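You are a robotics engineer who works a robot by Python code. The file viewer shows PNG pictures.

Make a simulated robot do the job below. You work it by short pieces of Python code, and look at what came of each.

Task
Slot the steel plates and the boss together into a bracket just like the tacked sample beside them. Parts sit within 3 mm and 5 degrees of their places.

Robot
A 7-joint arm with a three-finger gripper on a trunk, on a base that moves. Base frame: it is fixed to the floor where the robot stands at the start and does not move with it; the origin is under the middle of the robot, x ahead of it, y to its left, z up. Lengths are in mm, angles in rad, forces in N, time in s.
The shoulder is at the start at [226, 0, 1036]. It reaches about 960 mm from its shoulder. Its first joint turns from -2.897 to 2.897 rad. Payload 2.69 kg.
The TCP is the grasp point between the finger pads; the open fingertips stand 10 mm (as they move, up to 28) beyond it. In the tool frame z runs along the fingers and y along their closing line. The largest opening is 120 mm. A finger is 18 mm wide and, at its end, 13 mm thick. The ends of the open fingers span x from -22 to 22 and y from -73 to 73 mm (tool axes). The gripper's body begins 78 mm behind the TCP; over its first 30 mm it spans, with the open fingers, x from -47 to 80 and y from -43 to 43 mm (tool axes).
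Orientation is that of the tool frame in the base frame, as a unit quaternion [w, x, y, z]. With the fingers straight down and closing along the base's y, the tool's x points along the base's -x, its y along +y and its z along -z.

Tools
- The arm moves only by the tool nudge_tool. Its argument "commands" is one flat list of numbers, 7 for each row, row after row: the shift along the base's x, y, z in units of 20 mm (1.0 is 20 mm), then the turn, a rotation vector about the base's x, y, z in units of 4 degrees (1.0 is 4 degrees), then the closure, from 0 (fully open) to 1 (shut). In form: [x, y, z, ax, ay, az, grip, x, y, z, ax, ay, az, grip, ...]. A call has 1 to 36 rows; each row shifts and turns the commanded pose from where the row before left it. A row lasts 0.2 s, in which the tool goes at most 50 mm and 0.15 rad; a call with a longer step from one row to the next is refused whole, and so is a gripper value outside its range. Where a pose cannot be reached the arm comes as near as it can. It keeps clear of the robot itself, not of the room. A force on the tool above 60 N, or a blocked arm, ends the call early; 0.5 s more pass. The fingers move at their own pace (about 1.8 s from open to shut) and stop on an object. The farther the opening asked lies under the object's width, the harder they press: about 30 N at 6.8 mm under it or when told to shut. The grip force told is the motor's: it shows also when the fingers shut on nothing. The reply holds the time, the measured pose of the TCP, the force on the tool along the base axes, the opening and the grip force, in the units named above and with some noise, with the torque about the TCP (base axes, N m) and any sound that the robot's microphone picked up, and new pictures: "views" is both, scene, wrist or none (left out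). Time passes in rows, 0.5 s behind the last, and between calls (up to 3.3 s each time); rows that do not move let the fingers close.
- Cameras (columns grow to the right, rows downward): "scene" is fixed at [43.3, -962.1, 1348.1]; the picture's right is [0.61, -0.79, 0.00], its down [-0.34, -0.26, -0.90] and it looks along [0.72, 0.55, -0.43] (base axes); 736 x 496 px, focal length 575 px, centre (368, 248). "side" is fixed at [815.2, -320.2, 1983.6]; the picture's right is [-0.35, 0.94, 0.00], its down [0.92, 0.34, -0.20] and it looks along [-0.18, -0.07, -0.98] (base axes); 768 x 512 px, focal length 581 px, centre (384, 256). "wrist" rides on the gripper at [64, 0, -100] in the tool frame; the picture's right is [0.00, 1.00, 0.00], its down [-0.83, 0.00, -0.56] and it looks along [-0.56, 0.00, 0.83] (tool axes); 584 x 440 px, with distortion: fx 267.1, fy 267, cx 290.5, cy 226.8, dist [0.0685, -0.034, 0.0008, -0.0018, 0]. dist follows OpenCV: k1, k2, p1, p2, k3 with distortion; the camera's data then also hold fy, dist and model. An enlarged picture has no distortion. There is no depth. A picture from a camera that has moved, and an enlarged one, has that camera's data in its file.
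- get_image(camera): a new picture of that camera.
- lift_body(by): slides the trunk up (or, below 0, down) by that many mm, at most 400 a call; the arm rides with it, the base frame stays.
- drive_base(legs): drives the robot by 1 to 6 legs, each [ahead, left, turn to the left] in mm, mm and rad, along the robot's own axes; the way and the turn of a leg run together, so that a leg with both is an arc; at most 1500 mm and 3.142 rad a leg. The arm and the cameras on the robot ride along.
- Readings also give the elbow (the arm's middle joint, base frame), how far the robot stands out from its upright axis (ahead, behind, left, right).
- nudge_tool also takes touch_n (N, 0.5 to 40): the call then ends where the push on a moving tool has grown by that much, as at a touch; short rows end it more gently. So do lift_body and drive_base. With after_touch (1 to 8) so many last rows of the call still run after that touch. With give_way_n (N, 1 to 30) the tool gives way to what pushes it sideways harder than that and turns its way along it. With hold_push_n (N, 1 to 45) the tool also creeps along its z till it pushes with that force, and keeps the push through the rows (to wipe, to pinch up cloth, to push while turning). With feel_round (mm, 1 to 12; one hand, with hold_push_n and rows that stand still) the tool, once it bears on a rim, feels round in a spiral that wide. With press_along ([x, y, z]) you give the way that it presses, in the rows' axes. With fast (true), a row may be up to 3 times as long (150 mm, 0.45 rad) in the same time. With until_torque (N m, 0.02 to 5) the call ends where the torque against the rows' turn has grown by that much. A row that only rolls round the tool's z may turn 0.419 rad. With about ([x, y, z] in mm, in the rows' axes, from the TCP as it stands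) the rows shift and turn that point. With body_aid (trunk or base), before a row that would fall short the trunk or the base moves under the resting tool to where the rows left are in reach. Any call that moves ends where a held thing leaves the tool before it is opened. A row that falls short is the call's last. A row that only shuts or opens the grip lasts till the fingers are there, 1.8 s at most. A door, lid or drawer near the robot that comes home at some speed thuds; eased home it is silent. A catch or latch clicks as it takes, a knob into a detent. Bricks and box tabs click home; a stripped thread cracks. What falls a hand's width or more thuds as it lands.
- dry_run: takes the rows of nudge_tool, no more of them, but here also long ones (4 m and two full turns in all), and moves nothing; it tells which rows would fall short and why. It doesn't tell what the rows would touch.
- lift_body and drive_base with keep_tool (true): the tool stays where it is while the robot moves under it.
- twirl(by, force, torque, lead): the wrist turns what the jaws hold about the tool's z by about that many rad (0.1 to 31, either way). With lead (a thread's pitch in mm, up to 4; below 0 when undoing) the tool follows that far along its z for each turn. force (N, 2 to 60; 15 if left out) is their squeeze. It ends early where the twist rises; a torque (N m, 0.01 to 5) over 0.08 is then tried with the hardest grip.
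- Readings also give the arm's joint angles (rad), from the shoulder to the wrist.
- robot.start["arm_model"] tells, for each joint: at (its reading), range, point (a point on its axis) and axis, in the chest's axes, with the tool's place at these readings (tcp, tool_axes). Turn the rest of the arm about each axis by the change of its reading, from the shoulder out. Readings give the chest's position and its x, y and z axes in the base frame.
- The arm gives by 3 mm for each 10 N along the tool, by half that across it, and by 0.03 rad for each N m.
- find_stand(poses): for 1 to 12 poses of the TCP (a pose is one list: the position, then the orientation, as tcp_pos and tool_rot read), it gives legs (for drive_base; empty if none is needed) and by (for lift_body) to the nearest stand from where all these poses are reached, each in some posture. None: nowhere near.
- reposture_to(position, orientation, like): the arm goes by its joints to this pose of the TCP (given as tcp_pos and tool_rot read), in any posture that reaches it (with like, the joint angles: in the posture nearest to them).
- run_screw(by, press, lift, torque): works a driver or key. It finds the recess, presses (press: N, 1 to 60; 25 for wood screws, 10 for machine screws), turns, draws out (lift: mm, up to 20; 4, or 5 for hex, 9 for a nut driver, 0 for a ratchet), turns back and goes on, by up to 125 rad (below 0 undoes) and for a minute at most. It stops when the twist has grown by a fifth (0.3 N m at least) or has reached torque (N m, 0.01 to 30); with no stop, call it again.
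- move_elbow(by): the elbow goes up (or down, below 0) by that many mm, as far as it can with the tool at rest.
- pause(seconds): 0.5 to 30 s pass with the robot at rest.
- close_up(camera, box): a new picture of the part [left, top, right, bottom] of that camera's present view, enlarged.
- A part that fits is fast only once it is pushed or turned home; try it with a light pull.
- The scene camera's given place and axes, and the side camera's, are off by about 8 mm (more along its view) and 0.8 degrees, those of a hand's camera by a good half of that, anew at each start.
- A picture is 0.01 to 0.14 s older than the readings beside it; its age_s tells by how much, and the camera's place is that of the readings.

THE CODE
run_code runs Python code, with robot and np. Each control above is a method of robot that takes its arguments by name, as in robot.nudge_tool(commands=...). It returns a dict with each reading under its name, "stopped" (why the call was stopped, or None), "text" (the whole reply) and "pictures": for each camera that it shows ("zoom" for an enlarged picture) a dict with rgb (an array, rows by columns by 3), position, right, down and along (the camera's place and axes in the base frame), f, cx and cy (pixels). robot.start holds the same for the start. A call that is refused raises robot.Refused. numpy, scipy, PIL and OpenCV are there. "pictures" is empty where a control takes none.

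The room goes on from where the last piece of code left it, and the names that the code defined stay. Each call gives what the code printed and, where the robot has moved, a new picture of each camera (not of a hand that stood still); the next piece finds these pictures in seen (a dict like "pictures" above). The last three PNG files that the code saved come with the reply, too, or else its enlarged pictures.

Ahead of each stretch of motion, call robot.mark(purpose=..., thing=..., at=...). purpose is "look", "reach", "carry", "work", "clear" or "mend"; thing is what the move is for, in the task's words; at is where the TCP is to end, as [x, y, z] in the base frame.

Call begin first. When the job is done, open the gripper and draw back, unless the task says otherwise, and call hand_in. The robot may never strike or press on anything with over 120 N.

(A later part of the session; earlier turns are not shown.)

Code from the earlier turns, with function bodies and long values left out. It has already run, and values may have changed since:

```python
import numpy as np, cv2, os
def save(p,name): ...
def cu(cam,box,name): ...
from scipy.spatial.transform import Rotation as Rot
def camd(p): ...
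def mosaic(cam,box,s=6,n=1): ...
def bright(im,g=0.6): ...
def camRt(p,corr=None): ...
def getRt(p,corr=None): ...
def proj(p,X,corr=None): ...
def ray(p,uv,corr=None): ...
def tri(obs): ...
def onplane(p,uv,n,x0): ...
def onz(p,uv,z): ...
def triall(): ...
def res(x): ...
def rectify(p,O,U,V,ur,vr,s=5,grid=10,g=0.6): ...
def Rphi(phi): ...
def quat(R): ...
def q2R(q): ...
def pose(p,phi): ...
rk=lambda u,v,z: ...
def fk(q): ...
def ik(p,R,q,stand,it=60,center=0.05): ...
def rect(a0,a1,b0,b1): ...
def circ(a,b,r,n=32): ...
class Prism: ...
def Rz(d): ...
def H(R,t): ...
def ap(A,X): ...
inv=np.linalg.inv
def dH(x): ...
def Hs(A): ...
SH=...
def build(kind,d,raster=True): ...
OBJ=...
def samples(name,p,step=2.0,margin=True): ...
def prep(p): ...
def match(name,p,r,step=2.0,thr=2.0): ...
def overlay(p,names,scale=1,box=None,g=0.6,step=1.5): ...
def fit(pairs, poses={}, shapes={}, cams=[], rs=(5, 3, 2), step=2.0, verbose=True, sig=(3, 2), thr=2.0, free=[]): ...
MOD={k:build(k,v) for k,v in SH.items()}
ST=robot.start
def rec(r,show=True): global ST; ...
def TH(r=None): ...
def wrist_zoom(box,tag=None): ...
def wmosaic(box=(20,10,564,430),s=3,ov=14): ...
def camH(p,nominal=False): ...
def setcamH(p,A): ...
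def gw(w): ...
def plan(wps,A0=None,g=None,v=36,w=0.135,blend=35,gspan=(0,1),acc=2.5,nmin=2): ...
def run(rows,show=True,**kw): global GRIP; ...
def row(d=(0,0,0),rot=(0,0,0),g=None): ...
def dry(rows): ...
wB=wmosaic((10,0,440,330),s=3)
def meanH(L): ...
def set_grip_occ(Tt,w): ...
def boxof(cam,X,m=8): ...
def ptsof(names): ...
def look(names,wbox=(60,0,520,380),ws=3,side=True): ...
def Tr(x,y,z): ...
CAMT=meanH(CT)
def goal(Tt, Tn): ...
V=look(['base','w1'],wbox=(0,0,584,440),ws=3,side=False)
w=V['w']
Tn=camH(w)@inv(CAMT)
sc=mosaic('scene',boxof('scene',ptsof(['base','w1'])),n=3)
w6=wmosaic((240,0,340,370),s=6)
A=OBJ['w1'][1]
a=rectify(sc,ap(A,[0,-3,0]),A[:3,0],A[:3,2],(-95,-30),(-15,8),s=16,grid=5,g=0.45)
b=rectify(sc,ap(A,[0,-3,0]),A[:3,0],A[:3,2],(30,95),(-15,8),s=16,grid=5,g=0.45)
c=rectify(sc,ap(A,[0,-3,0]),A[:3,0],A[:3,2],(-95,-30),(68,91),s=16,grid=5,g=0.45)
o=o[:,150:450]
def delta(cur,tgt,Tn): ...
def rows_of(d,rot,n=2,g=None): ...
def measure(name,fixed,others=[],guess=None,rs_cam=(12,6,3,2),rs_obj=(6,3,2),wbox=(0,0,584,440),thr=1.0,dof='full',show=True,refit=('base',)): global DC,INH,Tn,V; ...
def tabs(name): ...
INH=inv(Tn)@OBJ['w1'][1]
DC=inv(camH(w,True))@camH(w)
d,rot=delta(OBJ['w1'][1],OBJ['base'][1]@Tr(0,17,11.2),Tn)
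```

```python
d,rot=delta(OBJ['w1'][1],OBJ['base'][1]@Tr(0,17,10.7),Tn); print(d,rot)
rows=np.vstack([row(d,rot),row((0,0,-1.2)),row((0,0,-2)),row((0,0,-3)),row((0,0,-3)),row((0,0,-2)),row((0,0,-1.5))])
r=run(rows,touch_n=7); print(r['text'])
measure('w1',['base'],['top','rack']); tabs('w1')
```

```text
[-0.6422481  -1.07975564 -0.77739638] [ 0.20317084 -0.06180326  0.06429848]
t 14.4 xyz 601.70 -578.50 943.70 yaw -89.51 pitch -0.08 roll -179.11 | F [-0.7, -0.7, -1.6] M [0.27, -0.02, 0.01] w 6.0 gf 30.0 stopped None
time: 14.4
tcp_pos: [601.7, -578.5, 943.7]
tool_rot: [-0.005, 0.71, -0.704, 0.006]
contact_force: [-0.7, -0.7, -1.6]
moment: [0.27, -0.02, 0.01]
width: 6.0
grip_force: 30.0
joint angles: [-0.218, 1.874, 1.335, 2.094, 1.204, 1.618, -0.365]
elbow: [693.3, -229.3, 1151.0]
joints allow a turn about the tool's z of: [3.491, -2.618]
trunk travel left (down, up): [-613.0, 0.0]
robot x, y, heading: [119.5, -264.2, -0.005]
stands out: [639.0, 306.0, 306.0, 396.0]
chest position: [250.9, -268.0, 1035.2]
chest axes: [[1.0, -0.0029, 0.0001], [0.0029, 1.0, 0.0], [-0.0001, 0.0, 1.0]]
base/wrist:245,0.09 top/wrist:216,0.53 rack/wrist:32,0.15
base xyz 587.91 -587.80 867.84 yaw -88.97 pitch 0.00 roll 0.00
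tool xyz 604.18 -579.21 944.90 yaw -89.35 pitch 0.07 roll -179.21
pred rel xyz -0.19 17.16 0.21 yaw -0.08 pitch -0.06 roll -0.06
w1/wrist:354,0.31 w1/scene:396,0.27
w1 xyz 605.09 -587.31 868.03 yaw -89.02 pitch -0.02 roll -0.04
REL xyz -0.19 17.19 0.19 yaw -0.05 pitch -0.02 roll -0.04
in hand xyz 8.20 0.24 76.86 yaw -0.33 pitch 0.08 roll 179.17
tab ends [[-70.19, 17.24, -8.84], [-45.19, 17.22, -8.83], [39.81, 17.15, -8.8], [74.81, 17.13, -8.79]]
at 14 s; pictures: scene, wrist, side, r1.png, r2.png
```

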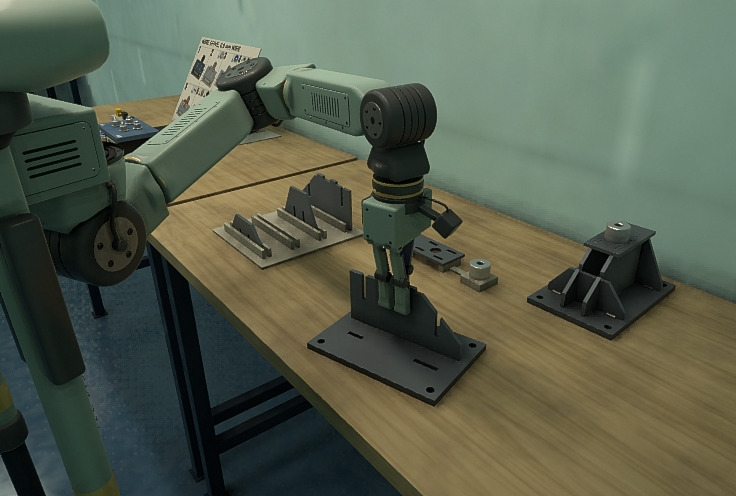

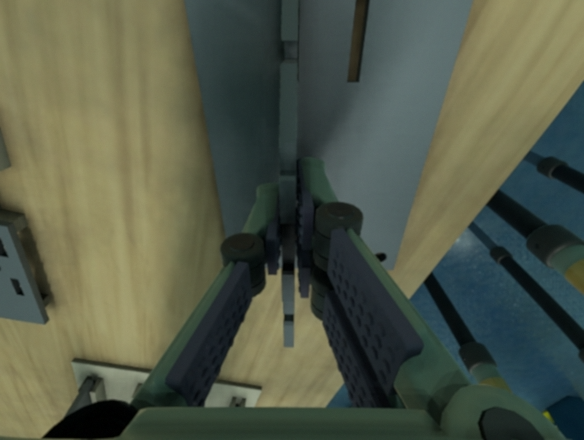

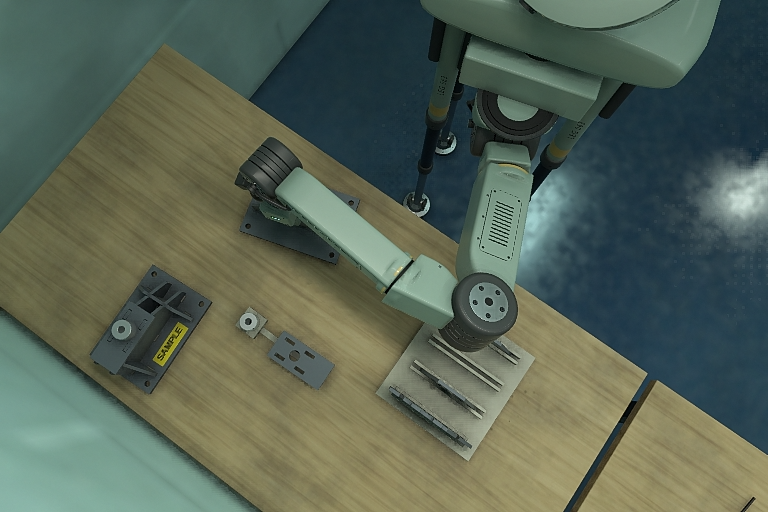

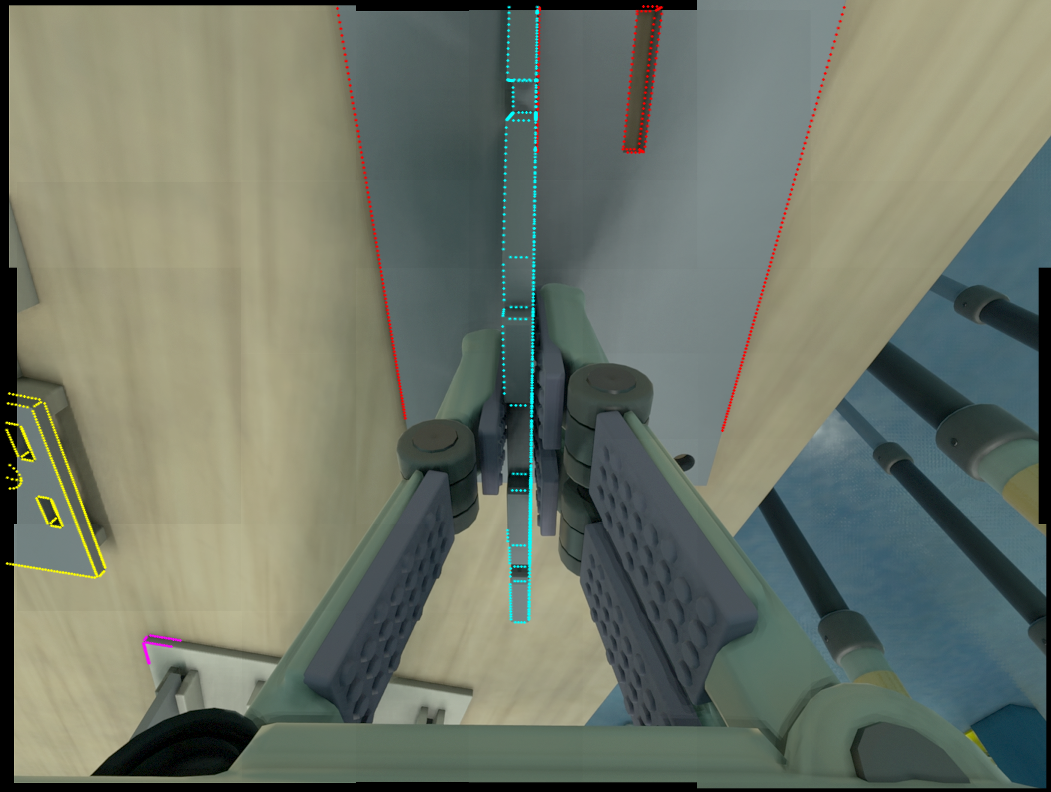

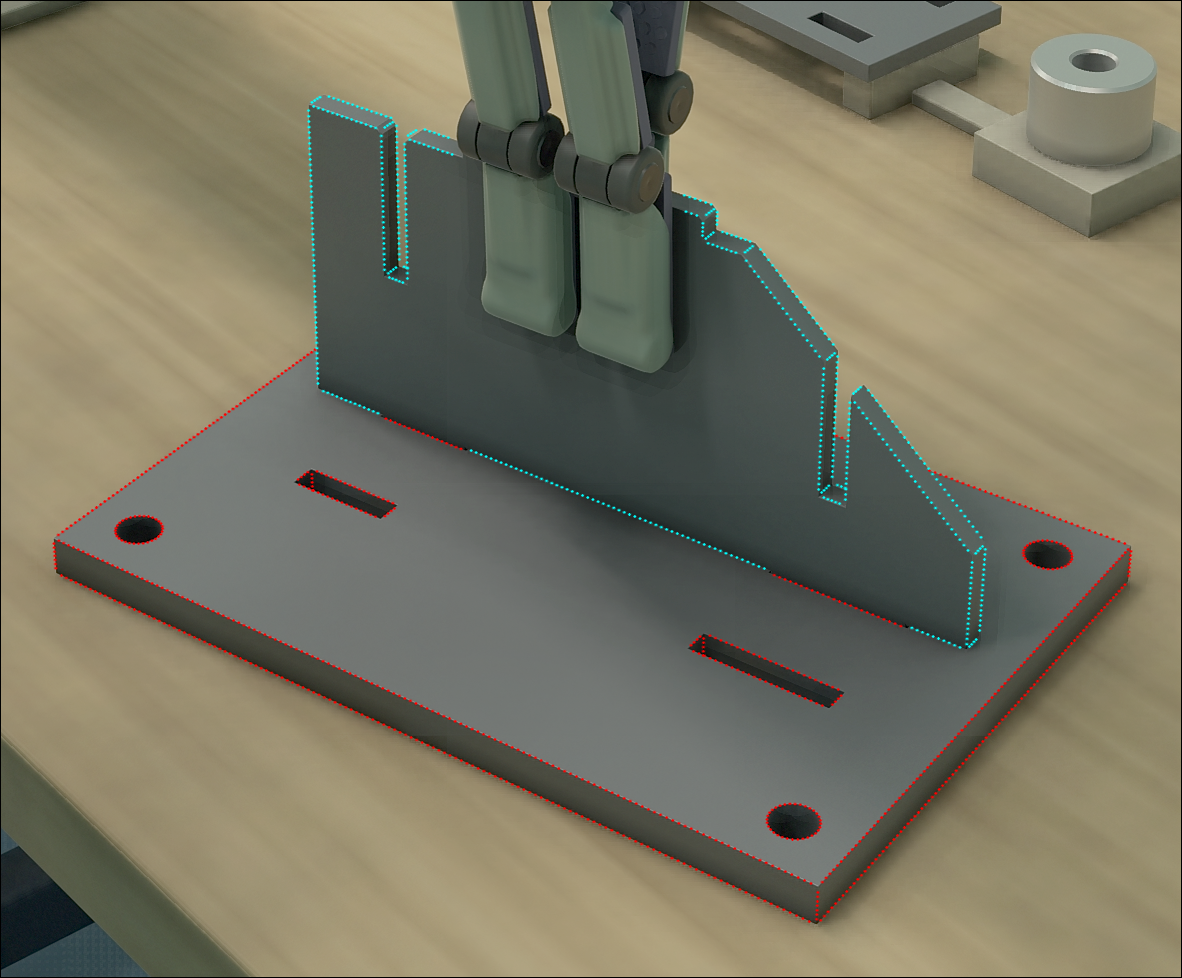

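```python
BIAS_base=Tn[:3,3]-TH()[:3,3]; print('bias at base',BIAS_base)
INH1=INH.copy()
p0=TH()[:3,3]; gp=ap(OBJ['w2'][1],[-8,0,78]); tg=np.array([gp[0],gp[1],1010.])
robot.mark(purpose='clear',thing='first long steel plate',at=[float(p0[0]),float(p0[1]),float(p0[2]+55)])
run(row(g=gw(24)))
rows=plan([(p0+[0,0,78],None),(tg,Rphi(74.9))],g=gw(36),blend=26,w=0.145,gspan=(0.2,0.8)); dry(rows)
robot.mark(purpose='reach',thing='second long steel plate in the rack',at=[float(x) for x in gp])
r=run(rows)
```

```text
bias at base [ 2.47973398 -0.70652747  1.19650643]
t 15.6 xyz 601.80 -578.50 943.80 yaw -89.35 pitch -0.17 roll -179.35 | F [-0.5, 1.1, 0.4] M [-0.02, 0.02, 0.03] w 24.2 gf 0.1 stopped None
24 rows: every row is in reach
t 20.9 xyz 861.10 -225.40 1007.40 yaw 74.89 pitch 0.36 roll -179.72 | F [-0.3, -0.1, 0.8] M [0.04, 0.02, 0.03] w 35.2 gf 0.0 stopped None
at 21 s; pictures: scene, wrist, side
```

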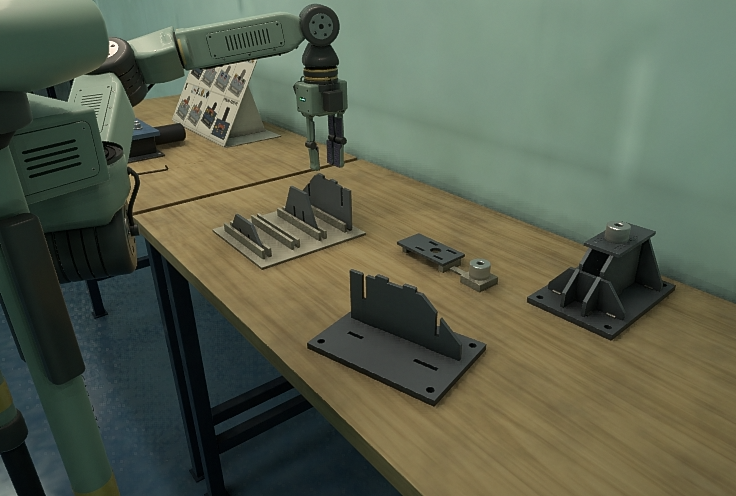

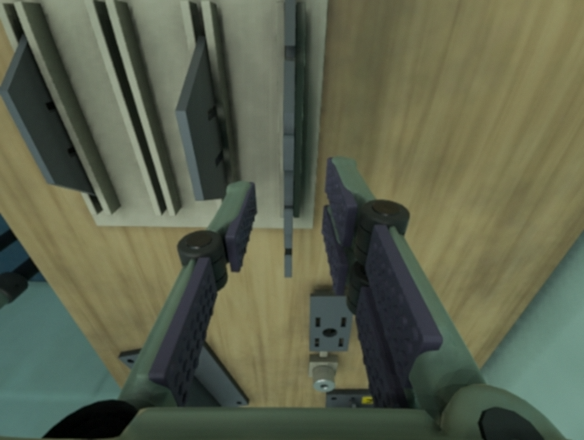

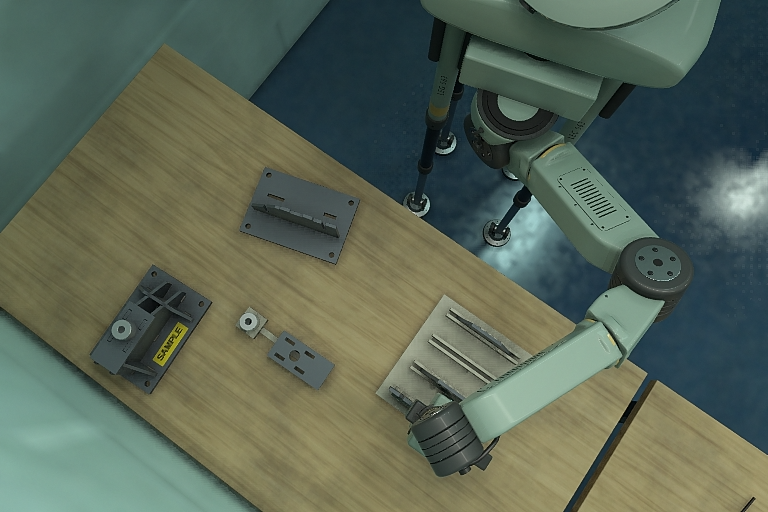

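```python
def check(names,dofs={},rs=(6,3,2),side=True,thr=1.2,show=True):
    U=look(names,wbox=None,side=side)
    fit([(n,U[k]) for n in names for k in U],poses={n:dofs.get(n,'xyy' if n in('base','rack') else 'full') for n in names},rs=rs,thr=thr)
    for n in names:
        if n!='base': print('rel',n,Hs(inv(OBJ['base'][1])@OBJ[n][1]))
    if show:
        save(overlay(U['sc'],names),'r2.png')
        if side: save(overlay(U['sd'],names),'r3.png')
    return U
def locate(names,wbox=(0,0,440,330),rs=(20,12,6,3,2),show=True):
    global Tn,DC,w
    w=wmosaic(wbox,s=3); setcamH(w,camH(w,True)@DC); set_grip_occ(camH(w)@inv(CAMT),ST['width'])
    fit([(n,w) for n in names],free=[[w]],rs=rs); DC=inv(camH(w,True))@camH(w); Tn=camH(w)@inv(CAMT); set_grip_occ(Tn,ST['width'])
    print('tool',Hs(Tn),'bias',np.round(Tn[:3,3]-TH()[:3,3],2))
    if show: save(overlay(w,names,0.7),'r1.png')
DC=inv(camH(wB,True))@camH(wB)
locate(['rack','w2','c1','c2'])
U=check(['base','w1'])
print('w2 in tool',Hs(inv(Tn)@OBJ['w2'][1]))
```

```text
rack/wrist:1482,0.59 w2/wrist:220,0.33 c1/wrist:198,0.86 c2/wrist:228,0.49
tool xyz 863.36 -224.28 1008.02 yaw 74.93 pitch 0.47 roll -179.71 bias [2.26 1.12 0.62]
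base/scene:644,0.17 base/side:863,0.18 w1/scene:471,0.23 w1/side:507,0.28
base xyz 587.90 -587.79 867.84 yaw -88.96 pitch 0.00 roll 0.00
w1 xyz 605.31 -587.23 867.96 yaw -88.98 pitch 0.01 roll 0.09
rel w1 xyz -0.24 17.42 0.12 yaw -0.01 pitch 0.01 roll 0.09
w2 in tool xyz 6.70 -1.93 134.98 yaw 0.04 pitch 0.38 roll -179.78
at 21 s; pictures: r1.png, r2.png, r3.png
```

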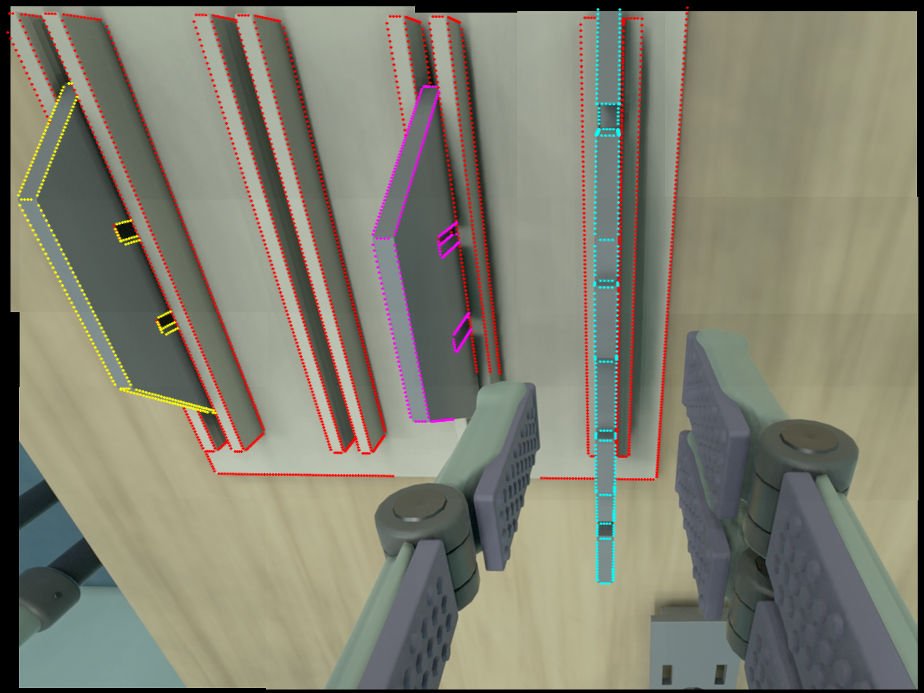

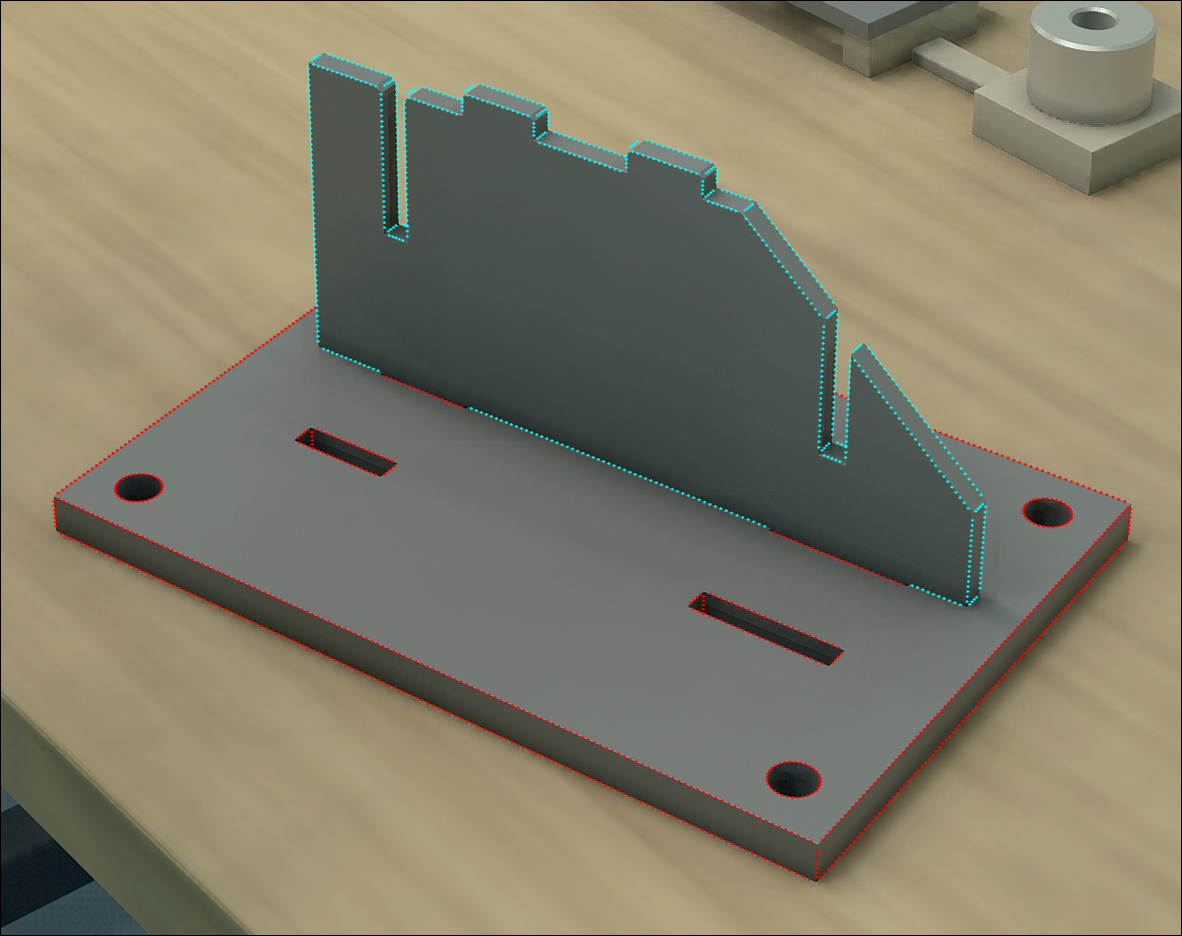

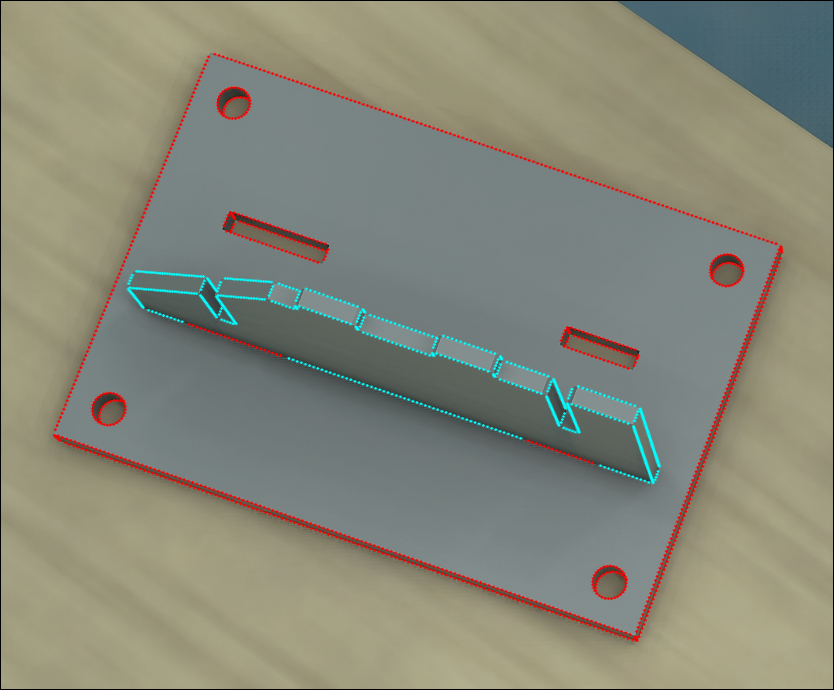

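```python
G=H(Rot.from_euler('ZYX',[-0.33,0,179.6],degrees=True).as_matrix(),[8.1,0.0,77.5])
Tt=OBJ['w2'][1]@inv(G); p,R=goal(Tt,Tn); print(Hs(Tt))
rows=plan([(p,R)],g=gw(20),v=22,gspan=(0.3,1)); rows=np.vstack([rows,row(g=gw(20)),row(g=1.0)])
r=run(rows)
locate(['rack','c1','c2'],wbox=(0,0,440,380),rs=(12,6,3,2))
sc=mosaic('scene',boxof('scene',ptsof(['w2','rack'])))
fit([('w2',w),('w2',sc)],poses={'w2':'full'},rs=(8,4,2)); INH=inv(Tn)@OBJ['w2'][1]; print('in hand',Hs(INH))
save(overlay(w,['rack','w2','c1','c2'],0.7),'r1.png'); save(overlay(sc,['w2']),'r2.png')
```

```text
xyz 861.35 -226.20 950.51 yaw 74.56 pitch 0.09 roll -179.10
t 23.6 xyz 859.00 -226.80 950.60 yaw 74.47 pitch 0.25 roll -179.38 | F [1.3, -1.2, -2.2] M [-0.01, -0.16, 0.14] w 6.2 gf 29.5 stopped None
rack/wrist:982,0.47 c1/wrist:43,0.91 c2/wrist:247,0.60
tool xyz 861.00 -225.15 950.47 yaw 74.47 pitch 0.19 roll -179.57 bias [ 2.    1.65 -0.13]
w2/wrist:354,0.36 w2/scene:284,0.35
w2 xyz 863.01 -217.81 872.82 yaw 74.71 pitch -0.02 roll -0.59
in hand xyz 7.86 0.56 77.62 yaw -0.24 pitch 0.20 roll 178.98
at 24 s; pictures: scene, wrist, side, r1.png, r2.png
```

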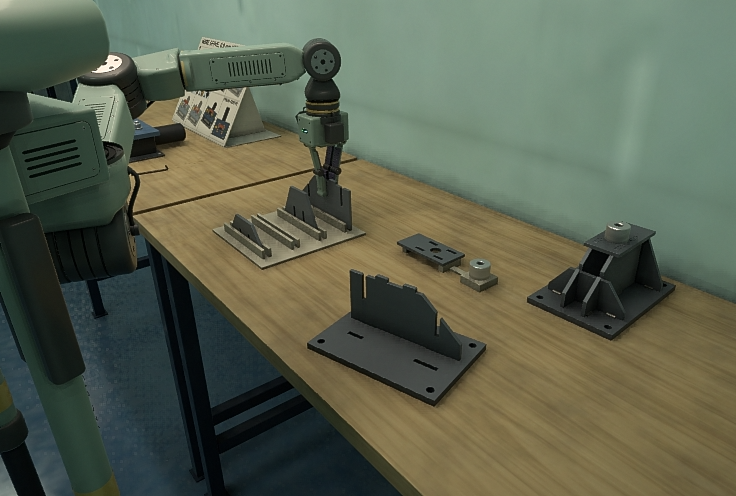

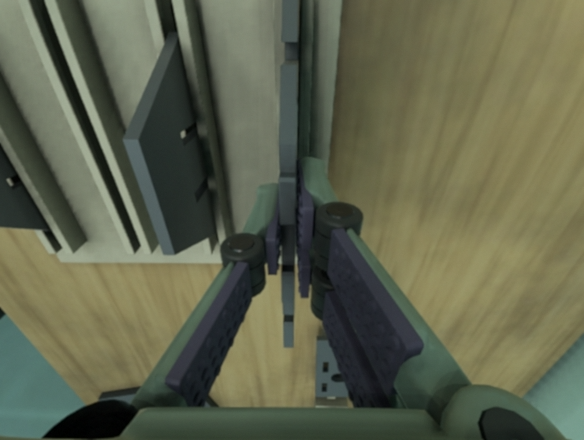

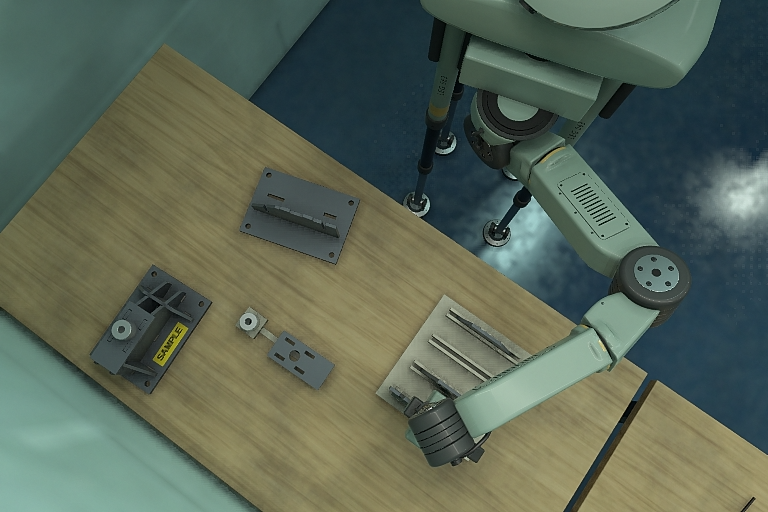

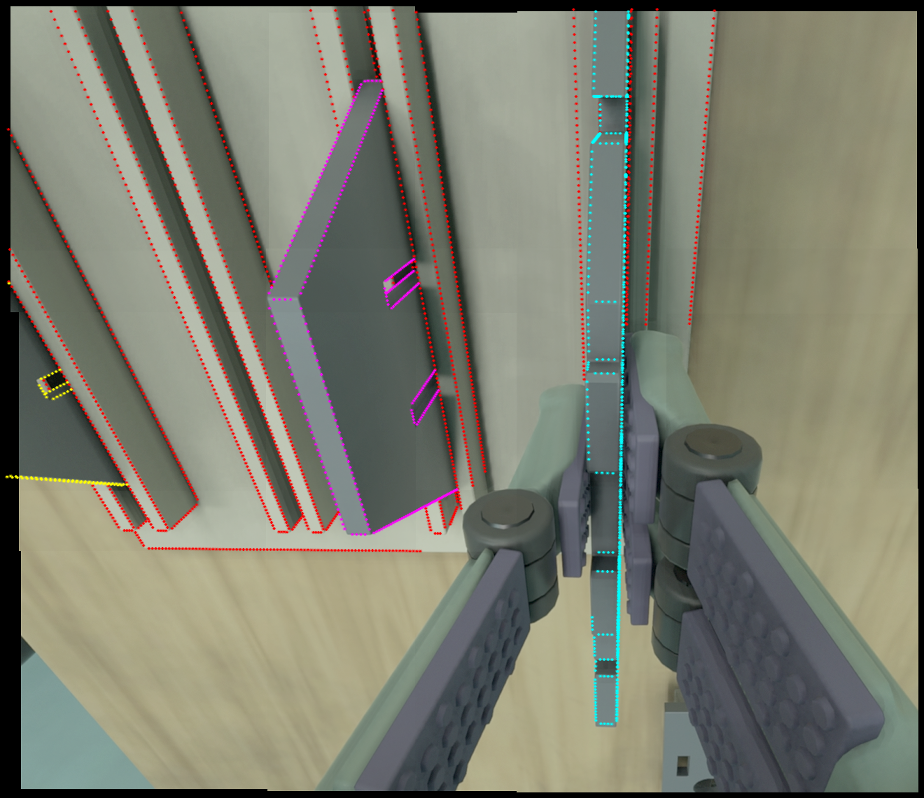

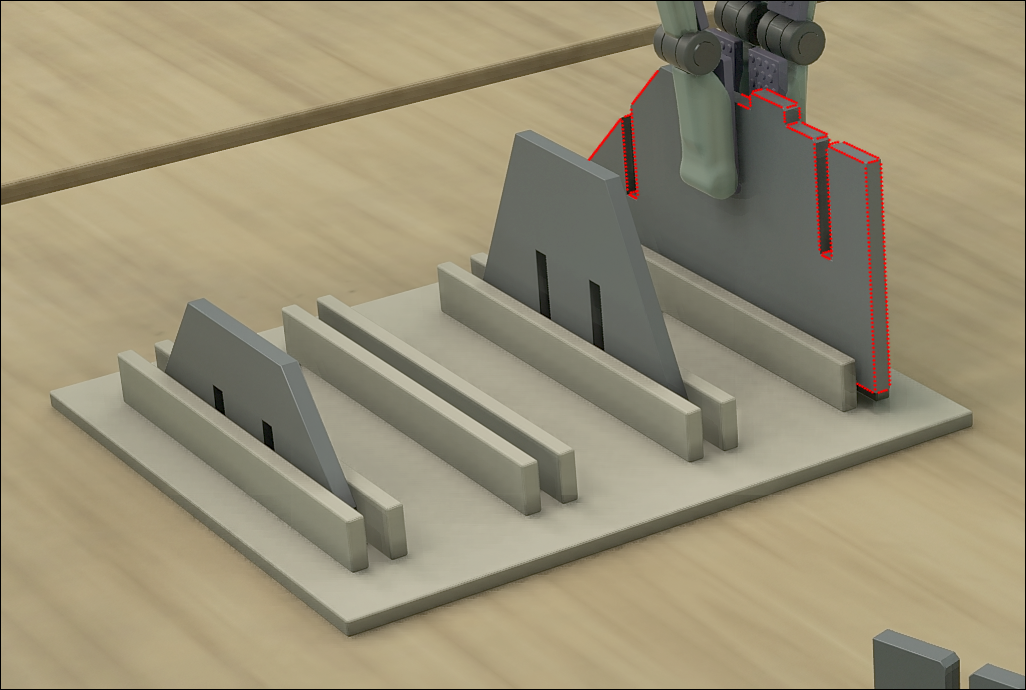

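```python
INH=INH@Tr(0,0,0)
Tt=OBJ['base'][1]@Tr(-0.2,-16.8,15.5)@inv(INH); p,R=goal(Tt,Tn); p=Tt[:3,3]-BIAS_base+[0,0.8,0]; p0=TH()[:3,3]; print(Hs(Tt),p)
Rm=Rot.from_rotvec([0,0,np.radians(-80)]).as_matrix()@TH()[:3,:3]
a=p0+[0,0,118]; b=np.array([p[0],p[1],a[2]])
rows=plan([(a,None),((a+b)/2,Rm),(b,R),(p,R)],blend=[32,30,32],v=38,w=0.145); dry(rows)
# clearance check of the planned path
A=TH().copy(); Lp=[]
for q in rows:
    A[:3,3]+=q[:3]*20; A[:3,:3]=Rot.from_rotvec(np.radians(q[3:6]*4)).as_matrix()@A[:3,:3]
    X=ap(A@INH,np.c_[np.linspace(-90,90,37),np.zeros(37),np.full(37,-9)])
    Lp.append([round(X[:,2].min())]+[round(np.min(np.linalg.norm(np.maximum(0,np.maximum(lo-ap(inv(OBJ[n][1]),X),ap(inv(OBJ[n][1]),X)-hi)),axis=1))) for n,lo,hi in(('c2',[-62,-3,0],[62,3,80]),('w1',[-90,-3,0],[90,3,86]))])
print(Lp)
assert len(rows)<=36 and min(min(l[1:]) for l in Lp)>18
robot.mark(purpose='carry',thing='second long steel plate',at=[float(x) for x in (p-[0,0,15])])
r=run(rows)
measure('w2',['base','w1'],['top','rack'],guess=Tt,rs_cam=(20,12,6,3,2)); tabs('w2')
```

```text
xyz 570.16 -580.32 960.99 yaw -89.20 pitch 0.21 roll -178.98 [ 567.6815887  -578.81157679  959.7912275 ]
28 rows: every row is in reach
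[[871, 55, 299], [893, 55, 299], [930, 55, 299], [967, 59, 297], [982, 56, 272], [982, 50, 245], [982, 48, 220], [982, 49, 197], [982, 55, 177], [982, 66, 158], [982, 82, 143], [982, 103, 129], [982, 127, 117], [982, 154, 108], [982, 180, 100], [982, 206, 88], [982, 229, 74], [982, 249, 58], [982, 264, 42], [982, 274, 31], [982, 284, 28], [982, 295, 28], [982, 307, 28], [975, 319, 34], [940, 321, 33], [903, 321, 33], [880, 321, 33], [873, 321, 33]]
t 29.8 xyz 567.90 -579.10 959.80 yaw -89.19 pitch -0.17 roll -178.70 | F [-0.4, -0.3, -6.0] M [-0.02, -0.01, -0.01] w 6.2 gf 29.5 stopped None
base/wrist:246,0.13 w1/wrist:176,0.44 top/wrist:119,0.54 rack/wrist:173,0.37
base xyz 587.91 -587.80 867.84 yaw -88.97 pitch 0.00 roll 0.00
tool xyz 569.66 -581.70 959.90 yaw -89.08 pitch -0.10 roll -178.74
pred rel xyz 1.58 -17.00 14.46 yaw 0.13 pitch -0.31 roll 0.24
w2/wrist:334,0.27 w2/scene:450,0.29
w2 xyz 571.03 -590.22 883.68 yaw -88.79 pitch -0.33 roll 0.31
REL xyz 2.13 -16.91 15.84 yaw 0.18 pitch -0.33 roll 0.31
in hand xyz 8.41 0.44 76.25 yaw -0.29 pitch 0.22 roll 179.05
tab ends [[-67.82, -17.09, 6.44], [-42.82, -17.01, 6.58], [42.18, -16.74, 7.07], [77.18, -16.63, 7.27]]
at 30 s; pictures: scene, wrist, side, r1.png, r2.png
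```

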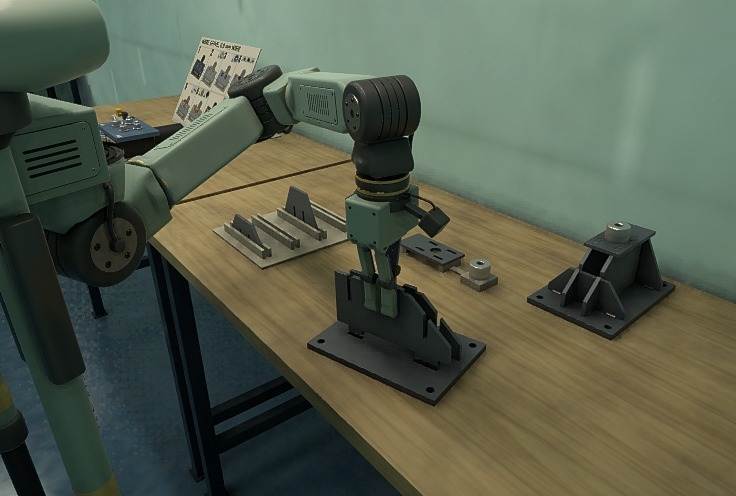

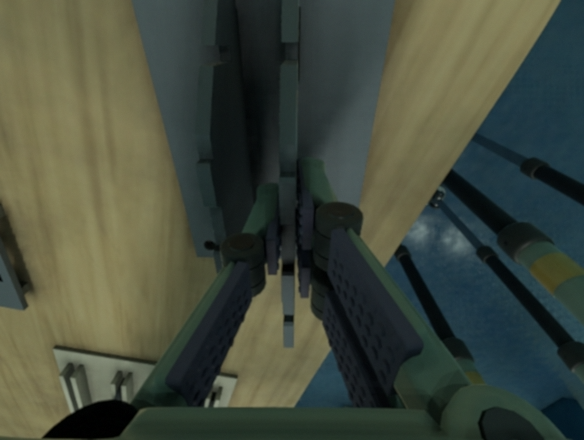

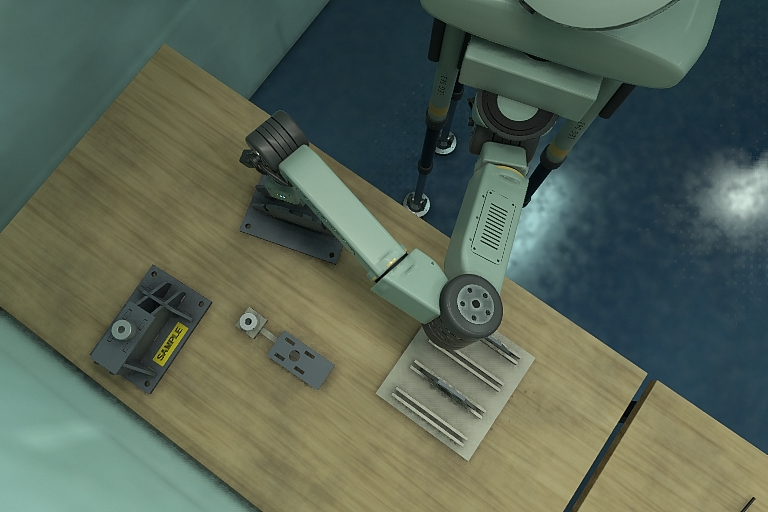

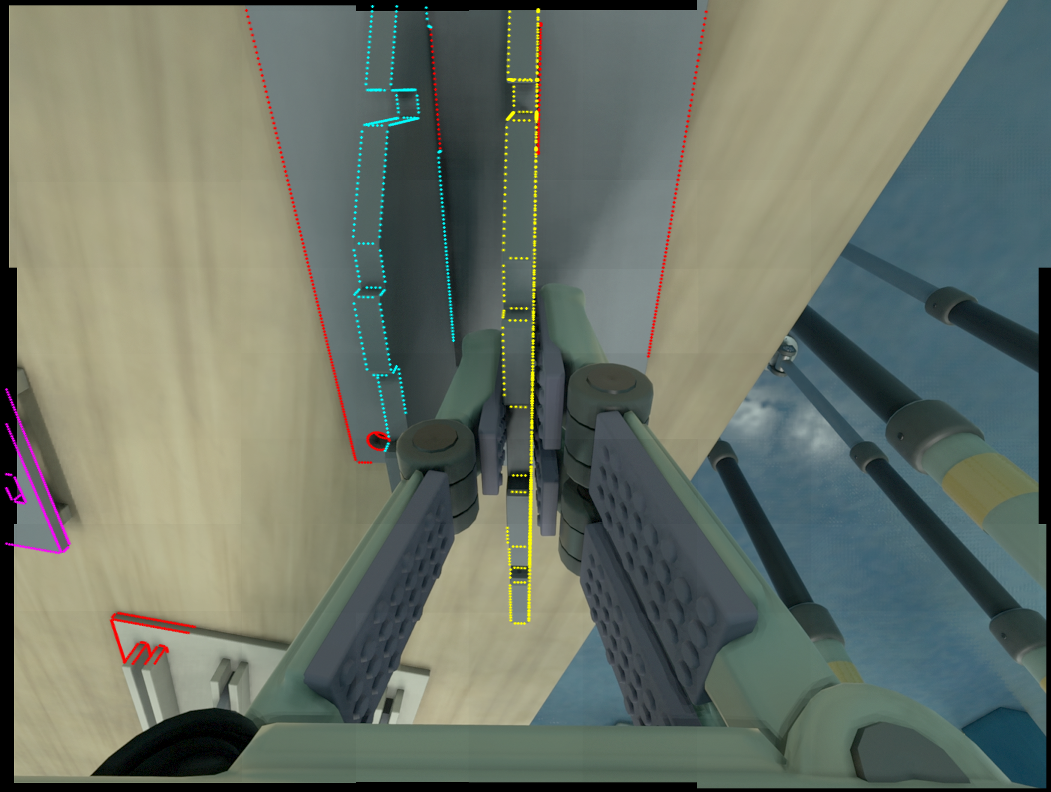

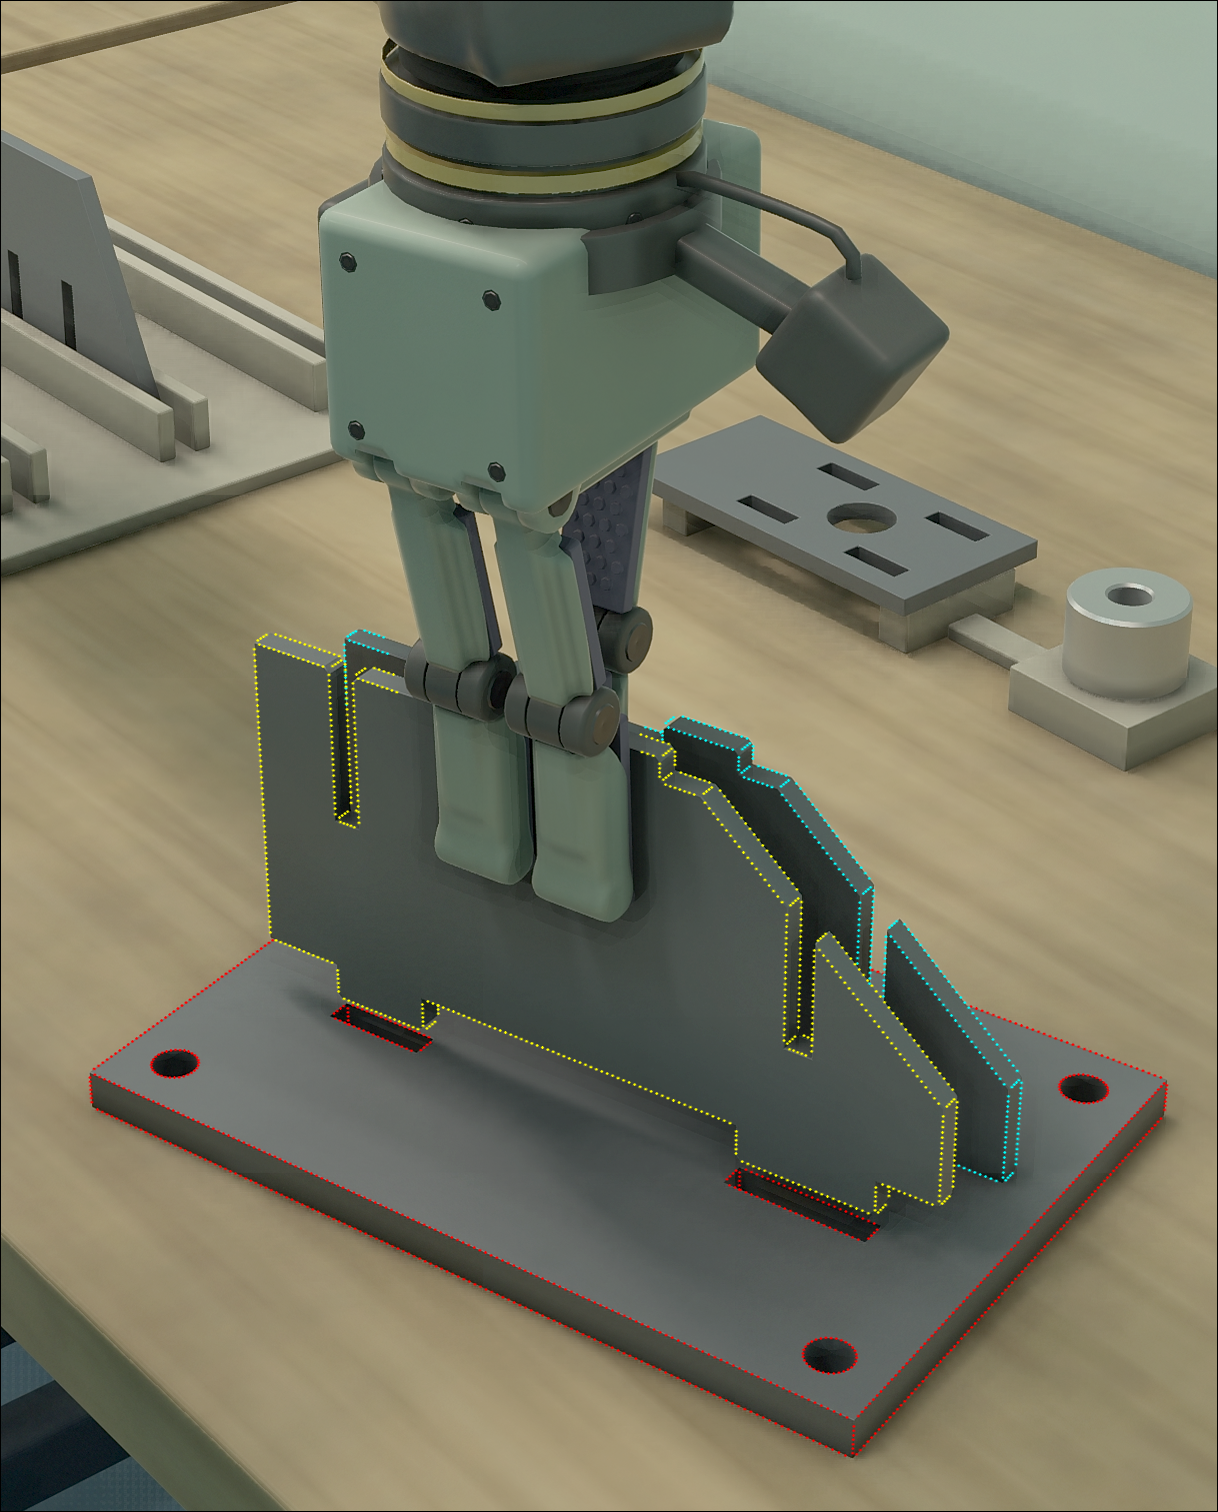

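```python
d,rot=delta(OBJ['w2'][1],OBJ['base'][1]@Tr(-0.15,-16.9,10.9),Tn); print(d,rot)
Tg=OBJ['base'][1]@Tr(-0.15,-16.9,10.9)@inv(INH)
r=run(rows_of(d,rot,2))
measure('w2',['base','w1'],['top','rack'],guess=Tg,show=False); tabs('w2')
```

```text
[ 0.41981317  1.84849201 -4.88424527] [ 0.32329728  0.3156213  -0.18210516]
t 30.5 xyz 567.00 -577.10 953.30 yaw -89.02 pitch 0.32 roll -179.02 | F [-0.1, -0.4, -5.8] M [-0.02, -0.01, 0.01] w 6.2 gf 30.0 stopped None
base/wrist:252,0.25 w1/wrist:185,0.45 top/wrist:81,0.57 rack/wrist:146,0.38
base xyz 587.91 -587.80 867.84 yaw -88.97 pitch 0.00 roll 0.00
tool xyz 570.44 -579.89 954.19 yaw -89.06 pitch 0.28 roll -179.01
pred rel xyz -0.19 -16.46 10.06 yaw 0.20 pitch 0.06 roll 0.04
w2/wrist:349,0.28 w2/scene:448,0.26
w2 xyz 571.43 -587.53 877.91 yaw -88.76 pitch 0.11 roll 0.02
REL xyz -0.56 -16.47 10.07 yaw 0.21 pitch 0.11 roll 0.02
in hand xyz 8.04 0.45 76.24 yaw -0.30 pitch 0.17 roll 179.03
tab ends [[-70.58, -16.72, 1.2], [-45.58, -16.63, 1.16], [39.42, -16.32, 0.99], [74.42, -16.19, 0.93]]
at 31 s; pictures: scene, wrist, side, 285_zoom.png, 286_zoom.png, 287_zoom.png
```

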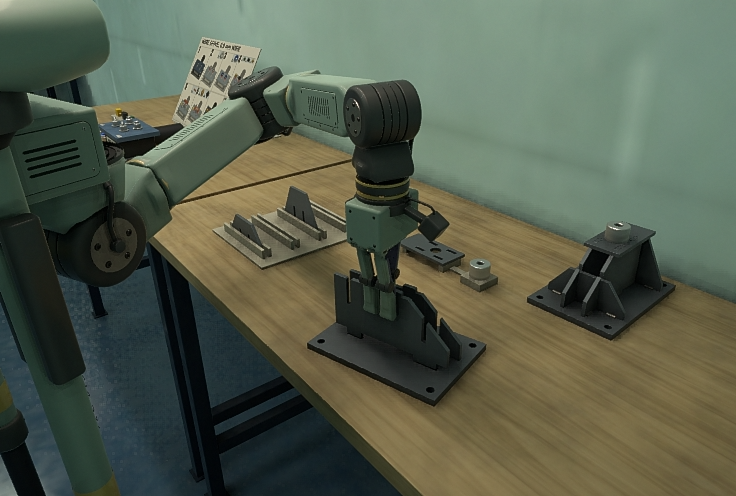

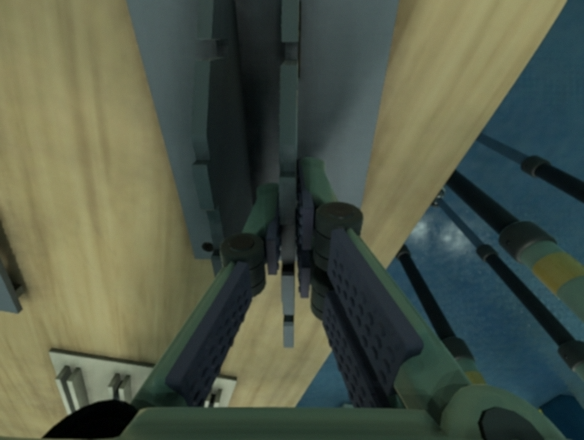

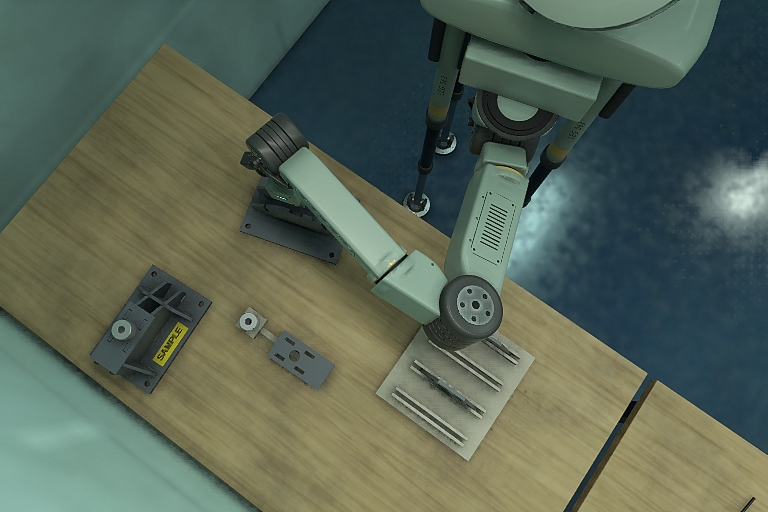

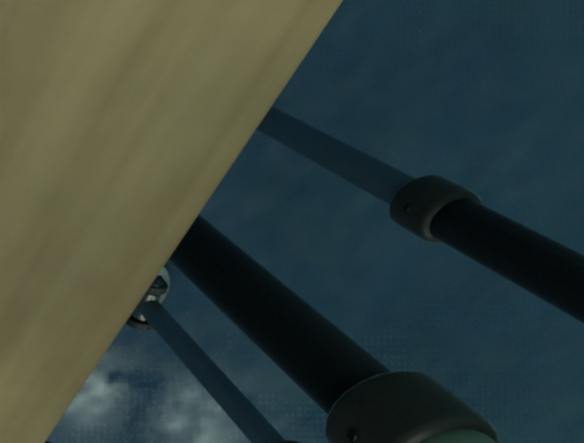

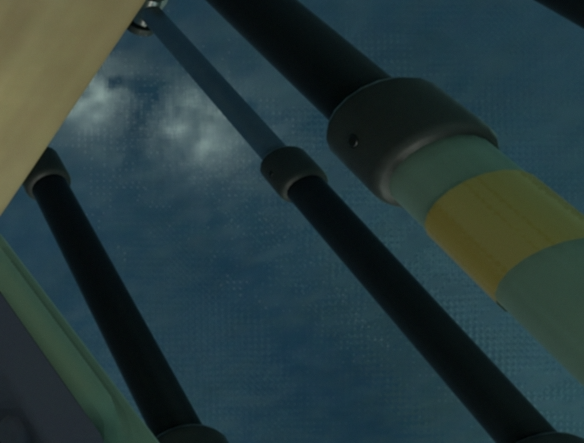

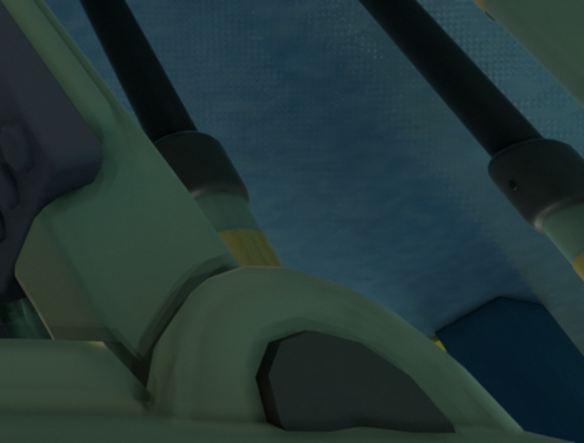

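```python
d,rot=delta(OBJ['w2'][1],OBJ['base'][1]@Tr(-0.2,-16.97,10.07),Tn); print(d,rot); rot[:2]=0
d=(OBJ['base'][1]@Tr(-0.2,-16.97,10.07))[:3,3]-OBJ['w2'][1][:3,3]; print(d)
rows=np.vstack([row(d,rot),row((0,0,-0.5)),row((0,0,-1.5)),row((0,0,-2.5)),row((0,0,-3)),row((0,0,-2.5)),row((0,0,-1.5))])
r=run(rows,touch_n=7)
measure('w2',['base','w1'],['top','rack']); tabs('w2')
```

```text
[-0.43768713 -0.22232728 -0.01452249] [-0.10969819  0.0224669  -0.21136084]
[-4.96072452e-01 -3.71902882e-01 -1.19328007e-04]
t 32.2 xyz 567.30 -578.20 944.90 yaw -89.67 pitch 0.16 roll -178.87 | F [-0.1, -0.6, -1.7] M [0.01, -0.07, 0.04] w 6.2 gf 29.6 stopped None
base/wrist:215,0.18 w1/wrist:193,0.44 top/wrist:61,0.52 rack/wrist:90,0.37
base xyz 587.91 -587.80 867.84 yaw -88.97 pitch 0.00 roll 0.00
tool xyz 569.61 -580.21 944.83 yaw -89.54 pitch 0.17 roll -178.94
pred rel xyz -0.09 -17.26 0.73 yaw -0.27 pitch -0.01 roll 0.10
w2/wrist:353,0.37 w2/scene:390,0.21
w2 xyz 570.75 -588.06 868.31 yaw -89.18 pitch -0.04 roll 0.15
REL xyz -0.05 -17.16 0.47 yaw -0.21 pitch -0.04 roll 0.15
in hand xyz 8.08 0.35 76.51 yaw -0.36 pitch 0.20 roll 179.09
tab ends [[-70.05, -16.88, -8.58], [-45.05, -16.97, -8.56], [39.95, -17.28, -8.51], [74.95, -17.4, -8.48]]
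at 32 s; pictures: scene, wrist, side, r1.png, r2.png
```

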